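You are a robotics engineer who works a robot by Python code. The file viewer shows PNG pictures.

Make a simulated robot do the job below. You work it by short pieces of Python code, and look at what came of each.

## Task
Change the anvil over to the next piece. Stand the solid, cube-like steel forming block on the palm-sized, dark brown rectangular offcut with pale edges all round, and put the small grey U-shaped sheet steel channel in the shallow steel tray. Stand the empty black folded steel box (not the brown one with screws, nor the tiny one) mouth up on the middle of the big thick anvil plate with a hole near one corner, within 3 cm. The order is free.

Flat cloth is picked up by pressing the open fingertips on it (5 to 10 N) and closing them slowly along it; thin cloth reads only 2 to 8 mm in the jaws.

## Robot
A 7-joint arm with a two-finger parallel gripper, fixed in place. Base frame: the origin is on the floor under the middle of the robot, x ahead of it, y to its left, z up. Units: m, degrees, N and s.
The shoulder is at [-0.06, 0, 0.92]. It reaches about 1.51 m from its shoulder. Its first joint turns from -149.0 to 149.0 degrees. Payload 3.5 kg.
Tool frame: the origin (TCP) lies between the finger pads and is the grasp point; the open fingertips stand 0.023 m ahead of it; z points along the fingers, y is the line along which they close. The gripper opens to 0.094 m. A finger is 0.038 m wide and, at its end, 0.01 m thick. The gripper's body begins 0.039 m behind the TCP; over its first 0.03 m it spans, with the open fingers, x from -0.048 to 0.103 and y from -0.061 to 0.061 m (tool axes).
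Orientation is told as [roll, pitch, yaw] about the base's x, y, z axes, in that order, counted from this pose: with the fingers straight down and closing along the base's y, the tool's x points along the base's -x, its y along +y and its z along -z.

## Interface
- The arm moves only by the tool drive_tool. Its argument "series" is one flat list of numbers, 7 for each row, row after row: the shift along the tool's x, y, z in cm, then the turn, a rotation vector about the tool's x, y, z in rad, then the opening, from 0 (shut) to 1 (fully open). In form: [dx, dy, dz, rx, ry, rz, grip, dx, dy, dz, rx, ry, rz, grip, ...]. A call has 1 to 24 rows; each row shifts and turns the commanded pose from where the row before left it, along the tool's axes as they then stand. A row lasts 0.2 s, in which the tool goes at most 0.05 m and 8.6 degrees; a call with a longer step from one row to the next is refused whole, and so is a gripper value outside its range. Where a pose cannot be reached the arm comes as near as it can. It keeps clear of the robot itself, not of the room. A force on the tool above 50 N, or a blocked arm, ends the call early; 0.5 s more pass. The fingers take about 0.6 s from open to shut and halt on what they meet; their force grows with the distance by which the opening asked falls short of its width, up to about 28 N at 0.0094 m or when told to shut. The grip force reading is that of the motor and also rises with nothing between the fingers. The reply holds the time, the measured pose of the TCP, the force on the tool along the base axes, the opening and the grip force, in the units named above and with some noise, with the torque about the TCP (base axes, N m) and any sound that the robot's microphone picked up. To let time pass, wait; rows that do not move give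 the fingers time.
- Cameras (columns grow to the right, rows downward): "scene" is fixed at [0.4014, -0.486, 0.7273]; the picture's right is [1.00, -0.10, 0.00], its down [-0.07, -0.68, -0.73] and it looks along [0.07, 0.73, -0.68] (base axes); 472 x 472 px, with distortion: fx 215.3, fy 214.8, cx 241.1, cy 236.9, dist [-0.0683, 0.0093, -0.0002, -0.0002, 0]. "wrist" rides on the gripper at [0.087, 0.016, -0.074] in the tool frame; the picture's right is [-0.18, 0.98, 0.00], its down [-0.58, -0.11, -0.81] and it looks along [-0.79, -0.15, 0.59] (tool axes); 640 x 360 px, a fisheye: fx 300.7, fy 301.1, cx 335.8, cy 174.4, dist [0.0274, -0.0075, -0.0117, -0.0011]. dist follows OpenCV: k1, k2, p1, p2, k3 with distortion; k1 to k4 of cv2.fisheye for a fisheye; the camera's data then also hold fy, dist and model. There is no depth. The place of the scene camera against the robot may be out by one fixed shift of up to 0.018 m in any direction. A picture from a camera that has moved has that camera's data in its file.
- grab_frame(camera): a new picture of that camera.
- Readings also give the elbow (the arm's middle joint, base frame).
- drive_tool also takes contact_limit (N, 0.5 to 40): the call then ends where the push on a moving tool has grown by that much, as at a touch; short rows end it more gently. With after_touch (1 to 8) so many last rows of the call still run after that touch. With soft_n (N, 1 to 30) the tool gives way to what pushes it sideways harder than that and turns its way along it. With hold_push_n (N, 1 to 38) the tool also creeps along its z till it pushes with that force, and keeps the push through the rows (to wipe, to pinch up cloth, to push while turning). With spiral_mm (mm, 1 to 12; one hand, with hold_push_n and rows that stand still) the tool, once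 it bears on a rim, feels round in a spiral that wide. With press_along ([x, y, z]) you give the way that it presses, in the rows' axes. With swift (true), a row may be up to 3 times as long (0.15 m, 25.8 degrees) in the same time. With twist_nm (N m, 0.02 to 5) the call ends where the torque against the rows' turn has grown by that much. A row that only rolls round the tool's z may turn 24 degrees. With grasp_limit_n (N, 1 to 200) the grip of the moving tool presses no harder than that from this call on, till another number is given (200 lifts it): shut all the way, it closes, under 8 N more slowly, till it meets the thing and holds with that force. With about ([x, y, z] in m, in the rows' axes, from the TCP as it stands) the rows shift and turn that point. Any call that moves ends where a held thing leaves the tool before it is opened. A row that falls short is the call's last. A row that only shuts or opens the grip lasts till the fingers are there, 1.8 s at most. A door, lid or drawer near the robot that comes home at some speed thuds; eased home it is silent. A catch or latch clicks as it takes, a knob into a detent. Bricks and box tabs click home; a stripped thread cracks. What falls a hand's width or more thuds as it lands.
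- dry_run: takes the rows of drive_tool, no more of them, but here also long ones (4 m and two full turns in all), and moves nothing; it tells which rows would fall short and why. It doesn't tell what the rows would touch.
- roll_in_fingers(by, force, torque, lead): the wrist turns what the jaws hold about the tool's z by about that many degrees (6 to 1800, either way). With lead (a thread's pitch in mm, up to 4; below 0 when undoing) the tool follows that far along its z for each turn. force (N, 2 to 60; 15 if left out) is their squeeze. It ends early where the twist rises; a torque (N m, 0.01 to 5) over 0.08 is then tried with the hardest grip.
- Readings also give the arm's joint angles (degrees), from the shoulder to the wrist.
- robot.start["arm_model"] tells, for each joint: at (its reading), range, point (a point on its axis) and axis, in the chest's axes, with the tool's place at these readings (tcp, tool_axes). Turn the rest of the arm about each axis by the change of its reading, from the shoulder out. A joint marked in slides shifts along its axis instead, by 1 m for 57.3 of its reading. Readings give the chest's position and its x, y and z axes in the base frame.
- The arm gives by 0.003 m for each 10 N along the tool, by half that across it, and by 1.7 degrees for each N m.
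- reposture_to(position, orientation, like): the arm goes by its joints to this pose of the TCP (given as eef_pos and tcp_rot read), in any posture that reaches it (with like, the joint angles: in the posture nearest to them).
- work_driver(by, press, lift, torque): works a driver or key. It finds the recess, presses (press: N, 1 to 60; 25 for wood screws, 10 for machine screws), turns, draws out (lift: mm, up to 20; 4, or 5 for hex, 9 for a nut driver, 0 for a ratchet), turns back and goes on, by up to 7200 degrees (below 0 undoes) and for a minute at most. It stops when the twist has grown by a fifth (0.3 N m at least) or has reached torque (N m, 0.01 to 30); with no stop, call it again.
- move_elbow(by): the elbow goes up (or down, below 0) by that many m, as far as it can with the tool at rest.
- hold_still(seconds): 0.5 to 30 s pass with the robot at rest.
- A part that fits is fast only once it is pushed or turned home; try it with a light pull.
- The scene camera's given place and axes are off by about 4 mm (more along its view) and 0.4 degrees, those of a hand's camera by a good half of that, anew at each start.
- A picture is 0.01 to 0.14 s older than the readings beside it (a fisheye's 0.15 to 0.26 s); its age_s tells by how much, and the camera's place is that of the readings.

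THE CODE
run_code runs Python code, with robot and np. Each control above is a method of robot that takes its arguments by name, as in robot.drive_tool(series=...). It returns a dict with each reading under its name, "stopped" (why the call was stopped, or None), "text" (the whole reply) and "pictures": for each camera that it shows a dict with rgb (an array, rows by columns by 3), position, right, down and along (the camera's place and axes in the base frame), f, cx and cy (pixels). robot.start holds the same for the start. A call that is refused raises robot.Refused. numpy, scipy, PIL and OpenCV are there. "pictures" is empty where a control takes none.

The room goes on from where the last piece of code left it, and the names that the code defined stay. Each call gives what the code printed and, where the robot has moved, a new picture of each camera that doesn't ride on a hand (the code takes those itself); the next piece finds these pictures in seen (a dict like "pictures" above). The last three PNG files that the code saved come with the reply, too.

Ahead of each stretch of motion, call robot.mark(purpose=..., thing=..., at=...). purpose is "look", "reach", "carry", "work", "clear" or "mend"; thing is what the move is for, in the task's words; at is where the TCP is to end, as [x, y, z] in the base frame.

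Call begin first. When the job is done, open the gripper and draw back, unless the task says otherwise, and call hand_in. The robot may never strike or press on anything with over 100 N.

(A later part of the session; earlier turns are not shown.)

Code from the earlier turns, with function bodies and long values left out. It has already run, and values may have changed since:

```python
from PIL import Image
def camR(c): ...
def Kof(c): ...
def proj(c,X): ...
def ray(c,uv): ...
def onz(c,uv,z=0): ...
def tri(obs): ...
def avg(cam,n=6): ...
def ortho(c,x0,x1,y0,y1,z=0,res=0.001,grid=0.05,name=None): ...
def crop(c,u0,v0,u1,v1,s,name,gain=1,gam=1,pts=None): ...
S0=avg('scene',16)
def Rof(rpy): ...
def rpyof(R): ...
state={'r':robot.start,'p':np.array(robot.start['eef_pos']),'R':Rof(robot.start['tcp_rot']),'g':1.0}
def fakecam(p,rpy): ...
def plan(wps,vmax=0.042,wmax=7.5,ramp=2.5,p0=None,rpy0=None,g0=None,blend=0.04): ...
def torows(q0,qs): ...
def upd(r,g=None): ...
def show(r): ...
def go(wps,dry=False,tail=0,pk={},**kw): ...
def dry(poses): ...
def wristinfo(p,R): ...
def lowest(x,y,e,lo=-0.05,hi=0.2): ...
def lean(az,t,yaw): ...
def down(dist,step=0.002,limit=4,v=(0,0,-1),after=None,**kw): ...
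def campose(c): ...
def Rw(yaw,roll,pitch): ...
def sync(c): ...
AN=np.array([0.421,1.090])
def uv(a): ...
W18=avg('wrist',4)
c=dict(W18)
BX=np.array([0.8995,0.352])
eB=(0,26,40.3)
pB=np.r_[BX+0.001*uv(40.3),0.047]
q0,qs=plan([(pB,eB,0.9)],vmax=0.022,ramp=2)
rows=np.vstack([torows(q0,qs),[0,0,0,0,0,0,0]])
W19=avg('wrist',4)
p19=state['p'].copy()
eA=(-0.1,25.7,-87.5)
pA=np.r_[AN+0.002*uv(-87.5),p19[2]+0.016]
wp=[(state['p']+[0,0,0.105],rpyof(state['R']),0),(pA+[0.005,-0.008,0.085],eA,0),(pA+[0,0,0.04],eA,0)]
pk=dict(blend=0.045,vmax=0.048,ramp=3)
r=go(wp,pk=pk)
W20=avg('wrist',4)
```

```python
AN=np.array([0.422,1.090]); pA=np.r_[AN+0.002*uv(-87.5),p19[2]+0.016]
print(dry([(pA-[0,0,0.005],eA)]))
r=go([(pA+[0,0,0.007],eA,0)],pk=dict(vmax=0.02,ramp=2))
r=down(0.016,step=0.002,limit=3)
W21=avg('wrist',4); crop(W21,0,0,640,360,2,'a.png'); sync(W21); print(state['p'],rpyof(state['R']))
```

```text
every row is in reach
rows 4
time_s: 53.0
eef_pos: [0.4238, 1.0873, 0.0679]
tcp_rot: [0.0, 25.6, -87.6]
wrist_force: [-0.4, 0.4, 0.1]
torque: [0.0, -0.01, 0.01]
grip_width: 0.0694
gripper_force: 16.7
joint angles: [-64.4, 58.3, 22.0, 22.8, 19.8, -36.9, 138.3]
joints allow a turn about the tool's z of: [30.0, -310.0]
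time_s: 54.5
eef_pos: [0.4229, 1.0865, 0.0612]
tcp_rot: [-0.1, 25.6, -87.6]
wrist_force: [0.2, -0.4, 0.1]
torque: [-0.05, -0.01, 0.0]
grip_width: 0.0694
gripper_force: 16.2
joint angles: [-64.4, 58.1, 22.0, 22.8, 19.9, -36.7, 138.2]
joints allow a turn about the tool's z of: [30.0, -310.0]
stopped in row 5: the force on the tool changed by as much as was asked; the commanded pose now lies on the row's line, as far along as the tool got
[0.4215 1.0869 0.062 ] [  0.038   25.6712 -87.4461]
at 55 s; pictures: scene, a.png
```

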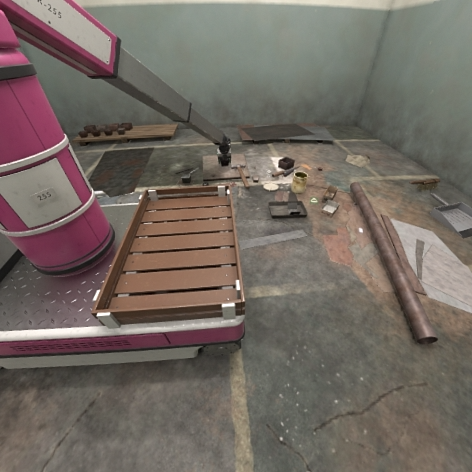

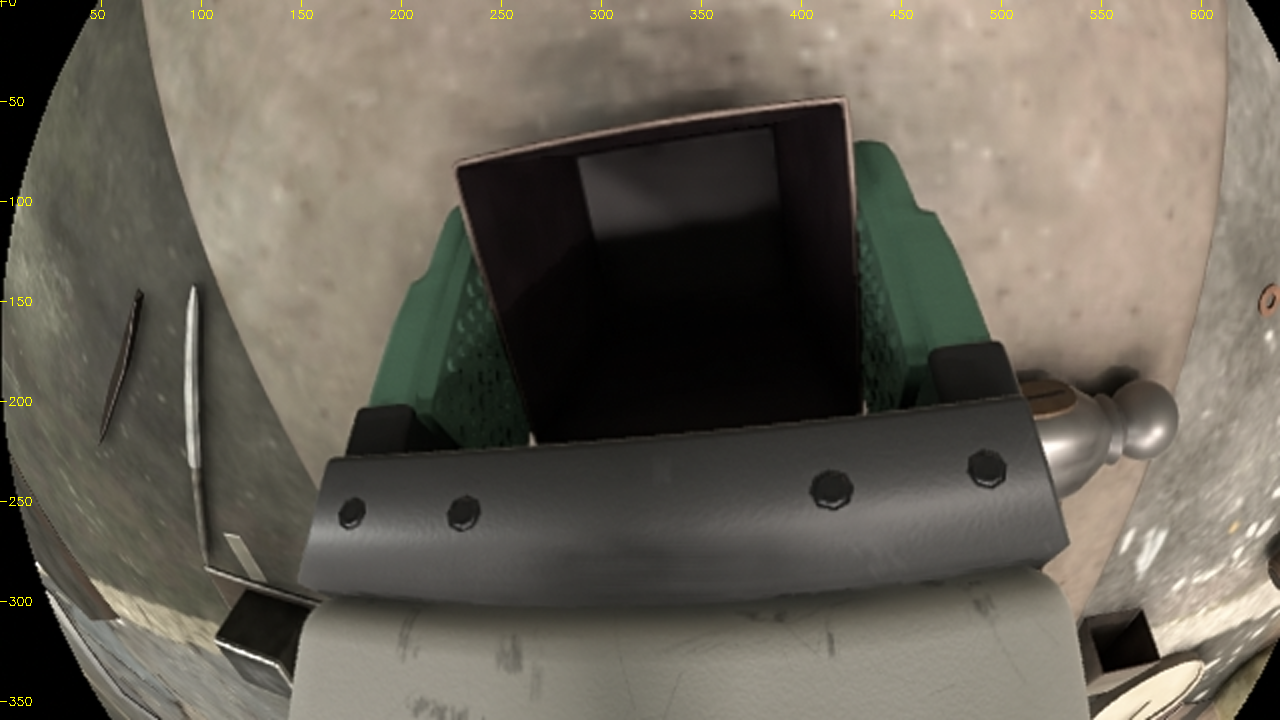

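```python
end=state['p']+[0,-0.01,0.17]
robot.mark(purpose='clear',thing='black folded steel box on the anvil plate',at=end.tolist())
q0,qs=plan([(end,rpyof(state['R']),1.0)],g0=0.96,vmax=0.04,ramp=3)
rows=np.vstack([[0,0,0,0,0,0,0.96],torows(q0,qs)])
print(robot.dry_run(series=rows.ravel().tolist())['text'])
r=robot.drive_tool(series=rows.ravel().tolist()); upd(r,1.0); show(r)
W22=avg('wrist',6); crop(W22,0,0,640,360,2,'a.png')
a=ortho(W22,0.05,0.68,0.8,1.36,z=0.016,res=0.0008,grid=0.05); b=ortho(W22,0.33,0.51,1.0,1.175,z=0.0657,res=0.00025,grid=0.01)
n=min(len(a),len(b)); Image.fromarray(np.hstack([a[:n],b[:n]])).save('b.png')
S6=avg('scene',16)
a=crop(S0,170,140,380,250,6,'c.png',gam=0.8); b=crop(S6,170,140,380,250,6,'c.png',gam=0.8); Image.fromarray(np.vstack([a,b])).save('c.png')
```

```text
every row is in reach
time_s: 56.8
eef_pos: [0.4217, 1.0752, 0.2336]
tcp_rot: [-0.2, 25.9, -87.7]
wrist_force: [0.1, 0.0, -0.2]
torque: [-0.01, -0.02, -0.02]
grip_width: 0.0934
gripper_force: 0.1
joint angles: [-64.1, 64.6, 19.4, 20.2, 17.9, -42.9, 141.0]
joints allow a turn about the tool's z of: [30.0, -310.0]
at 57 s; pictures: scene, a.png, b.png, c.png
```

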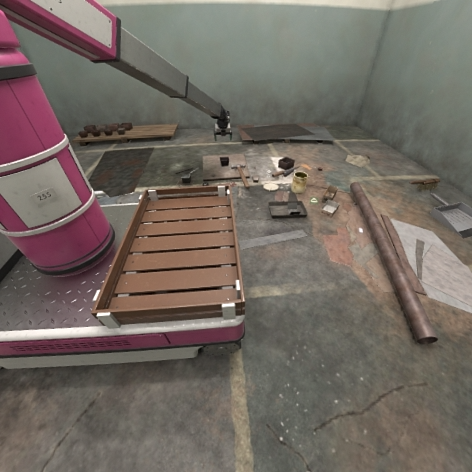

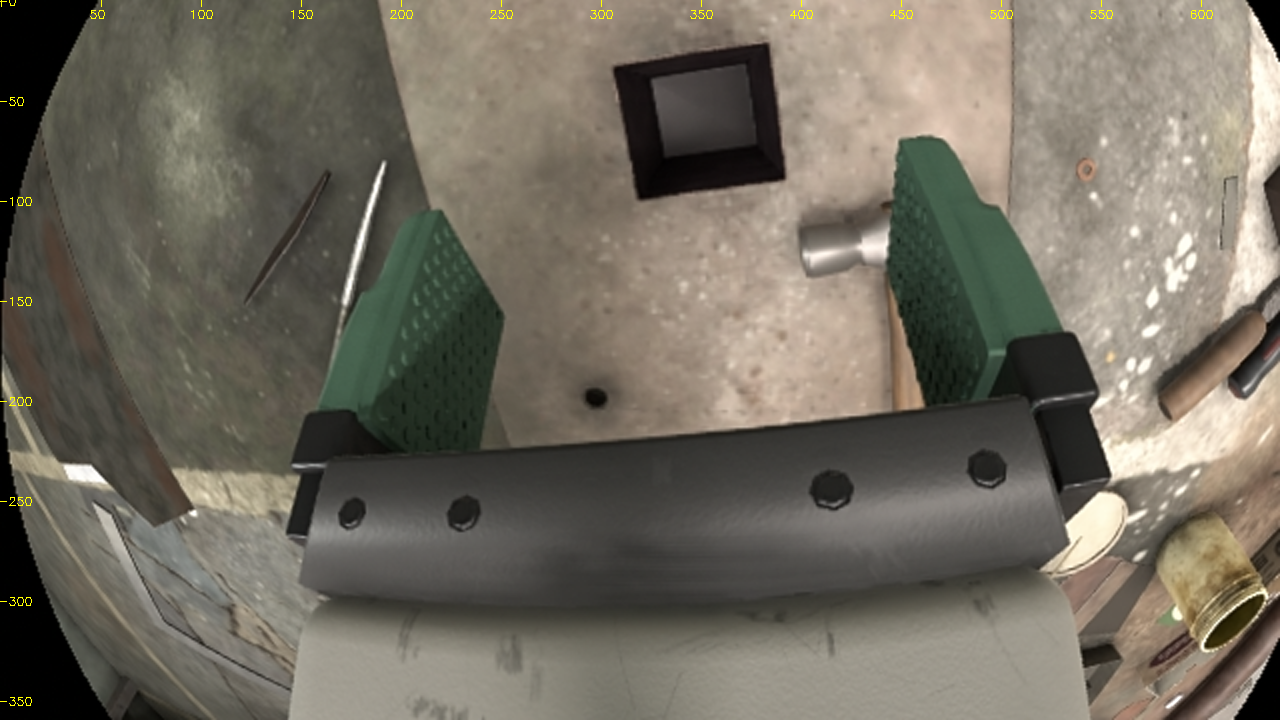

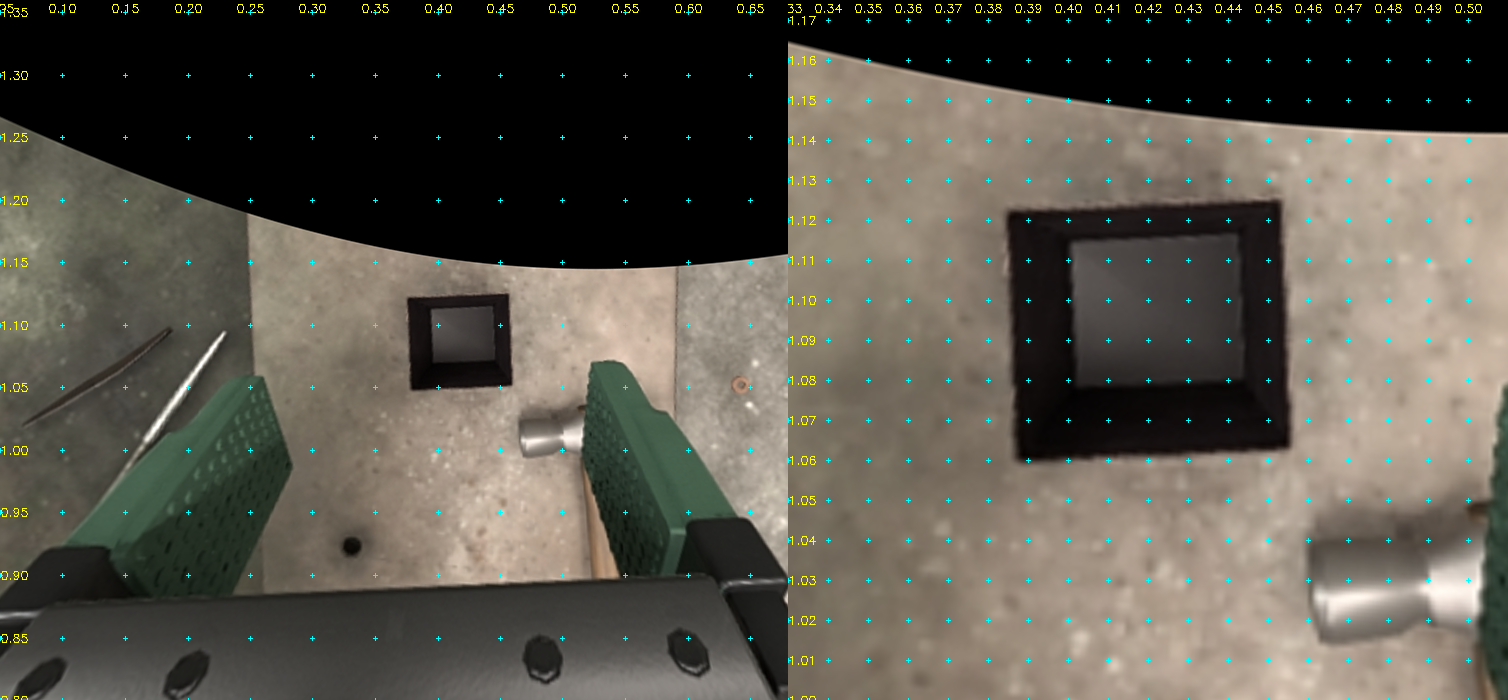

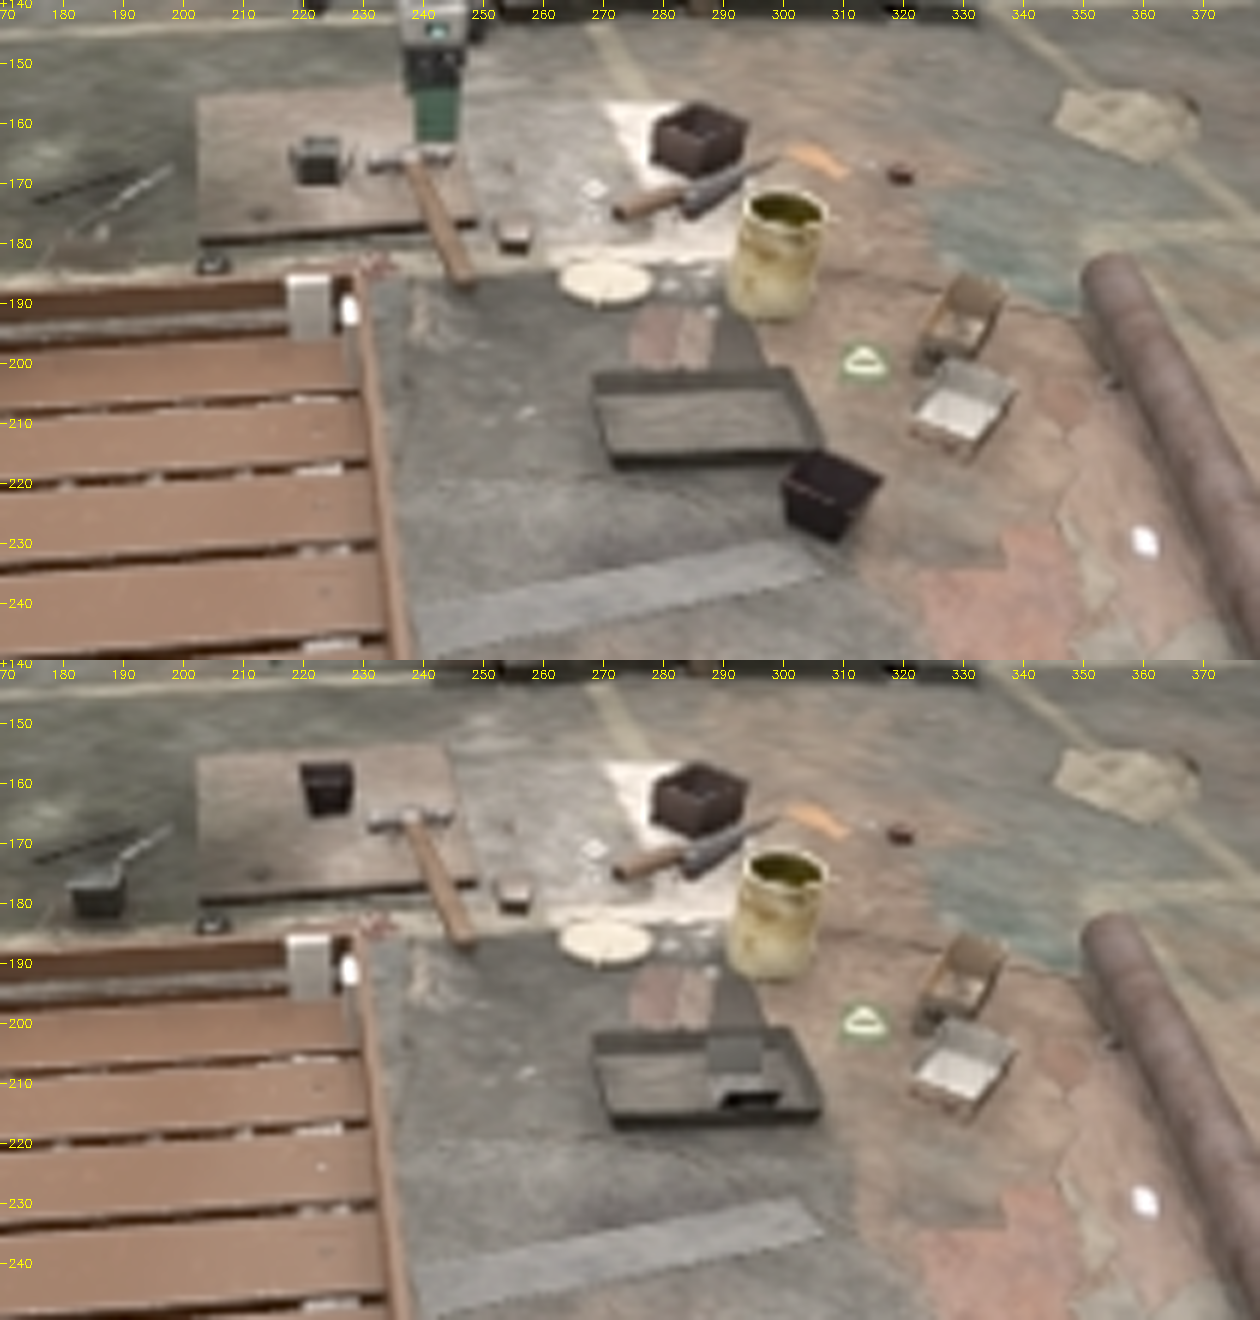

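Request:
hand_in()

```text
Handed in.
```

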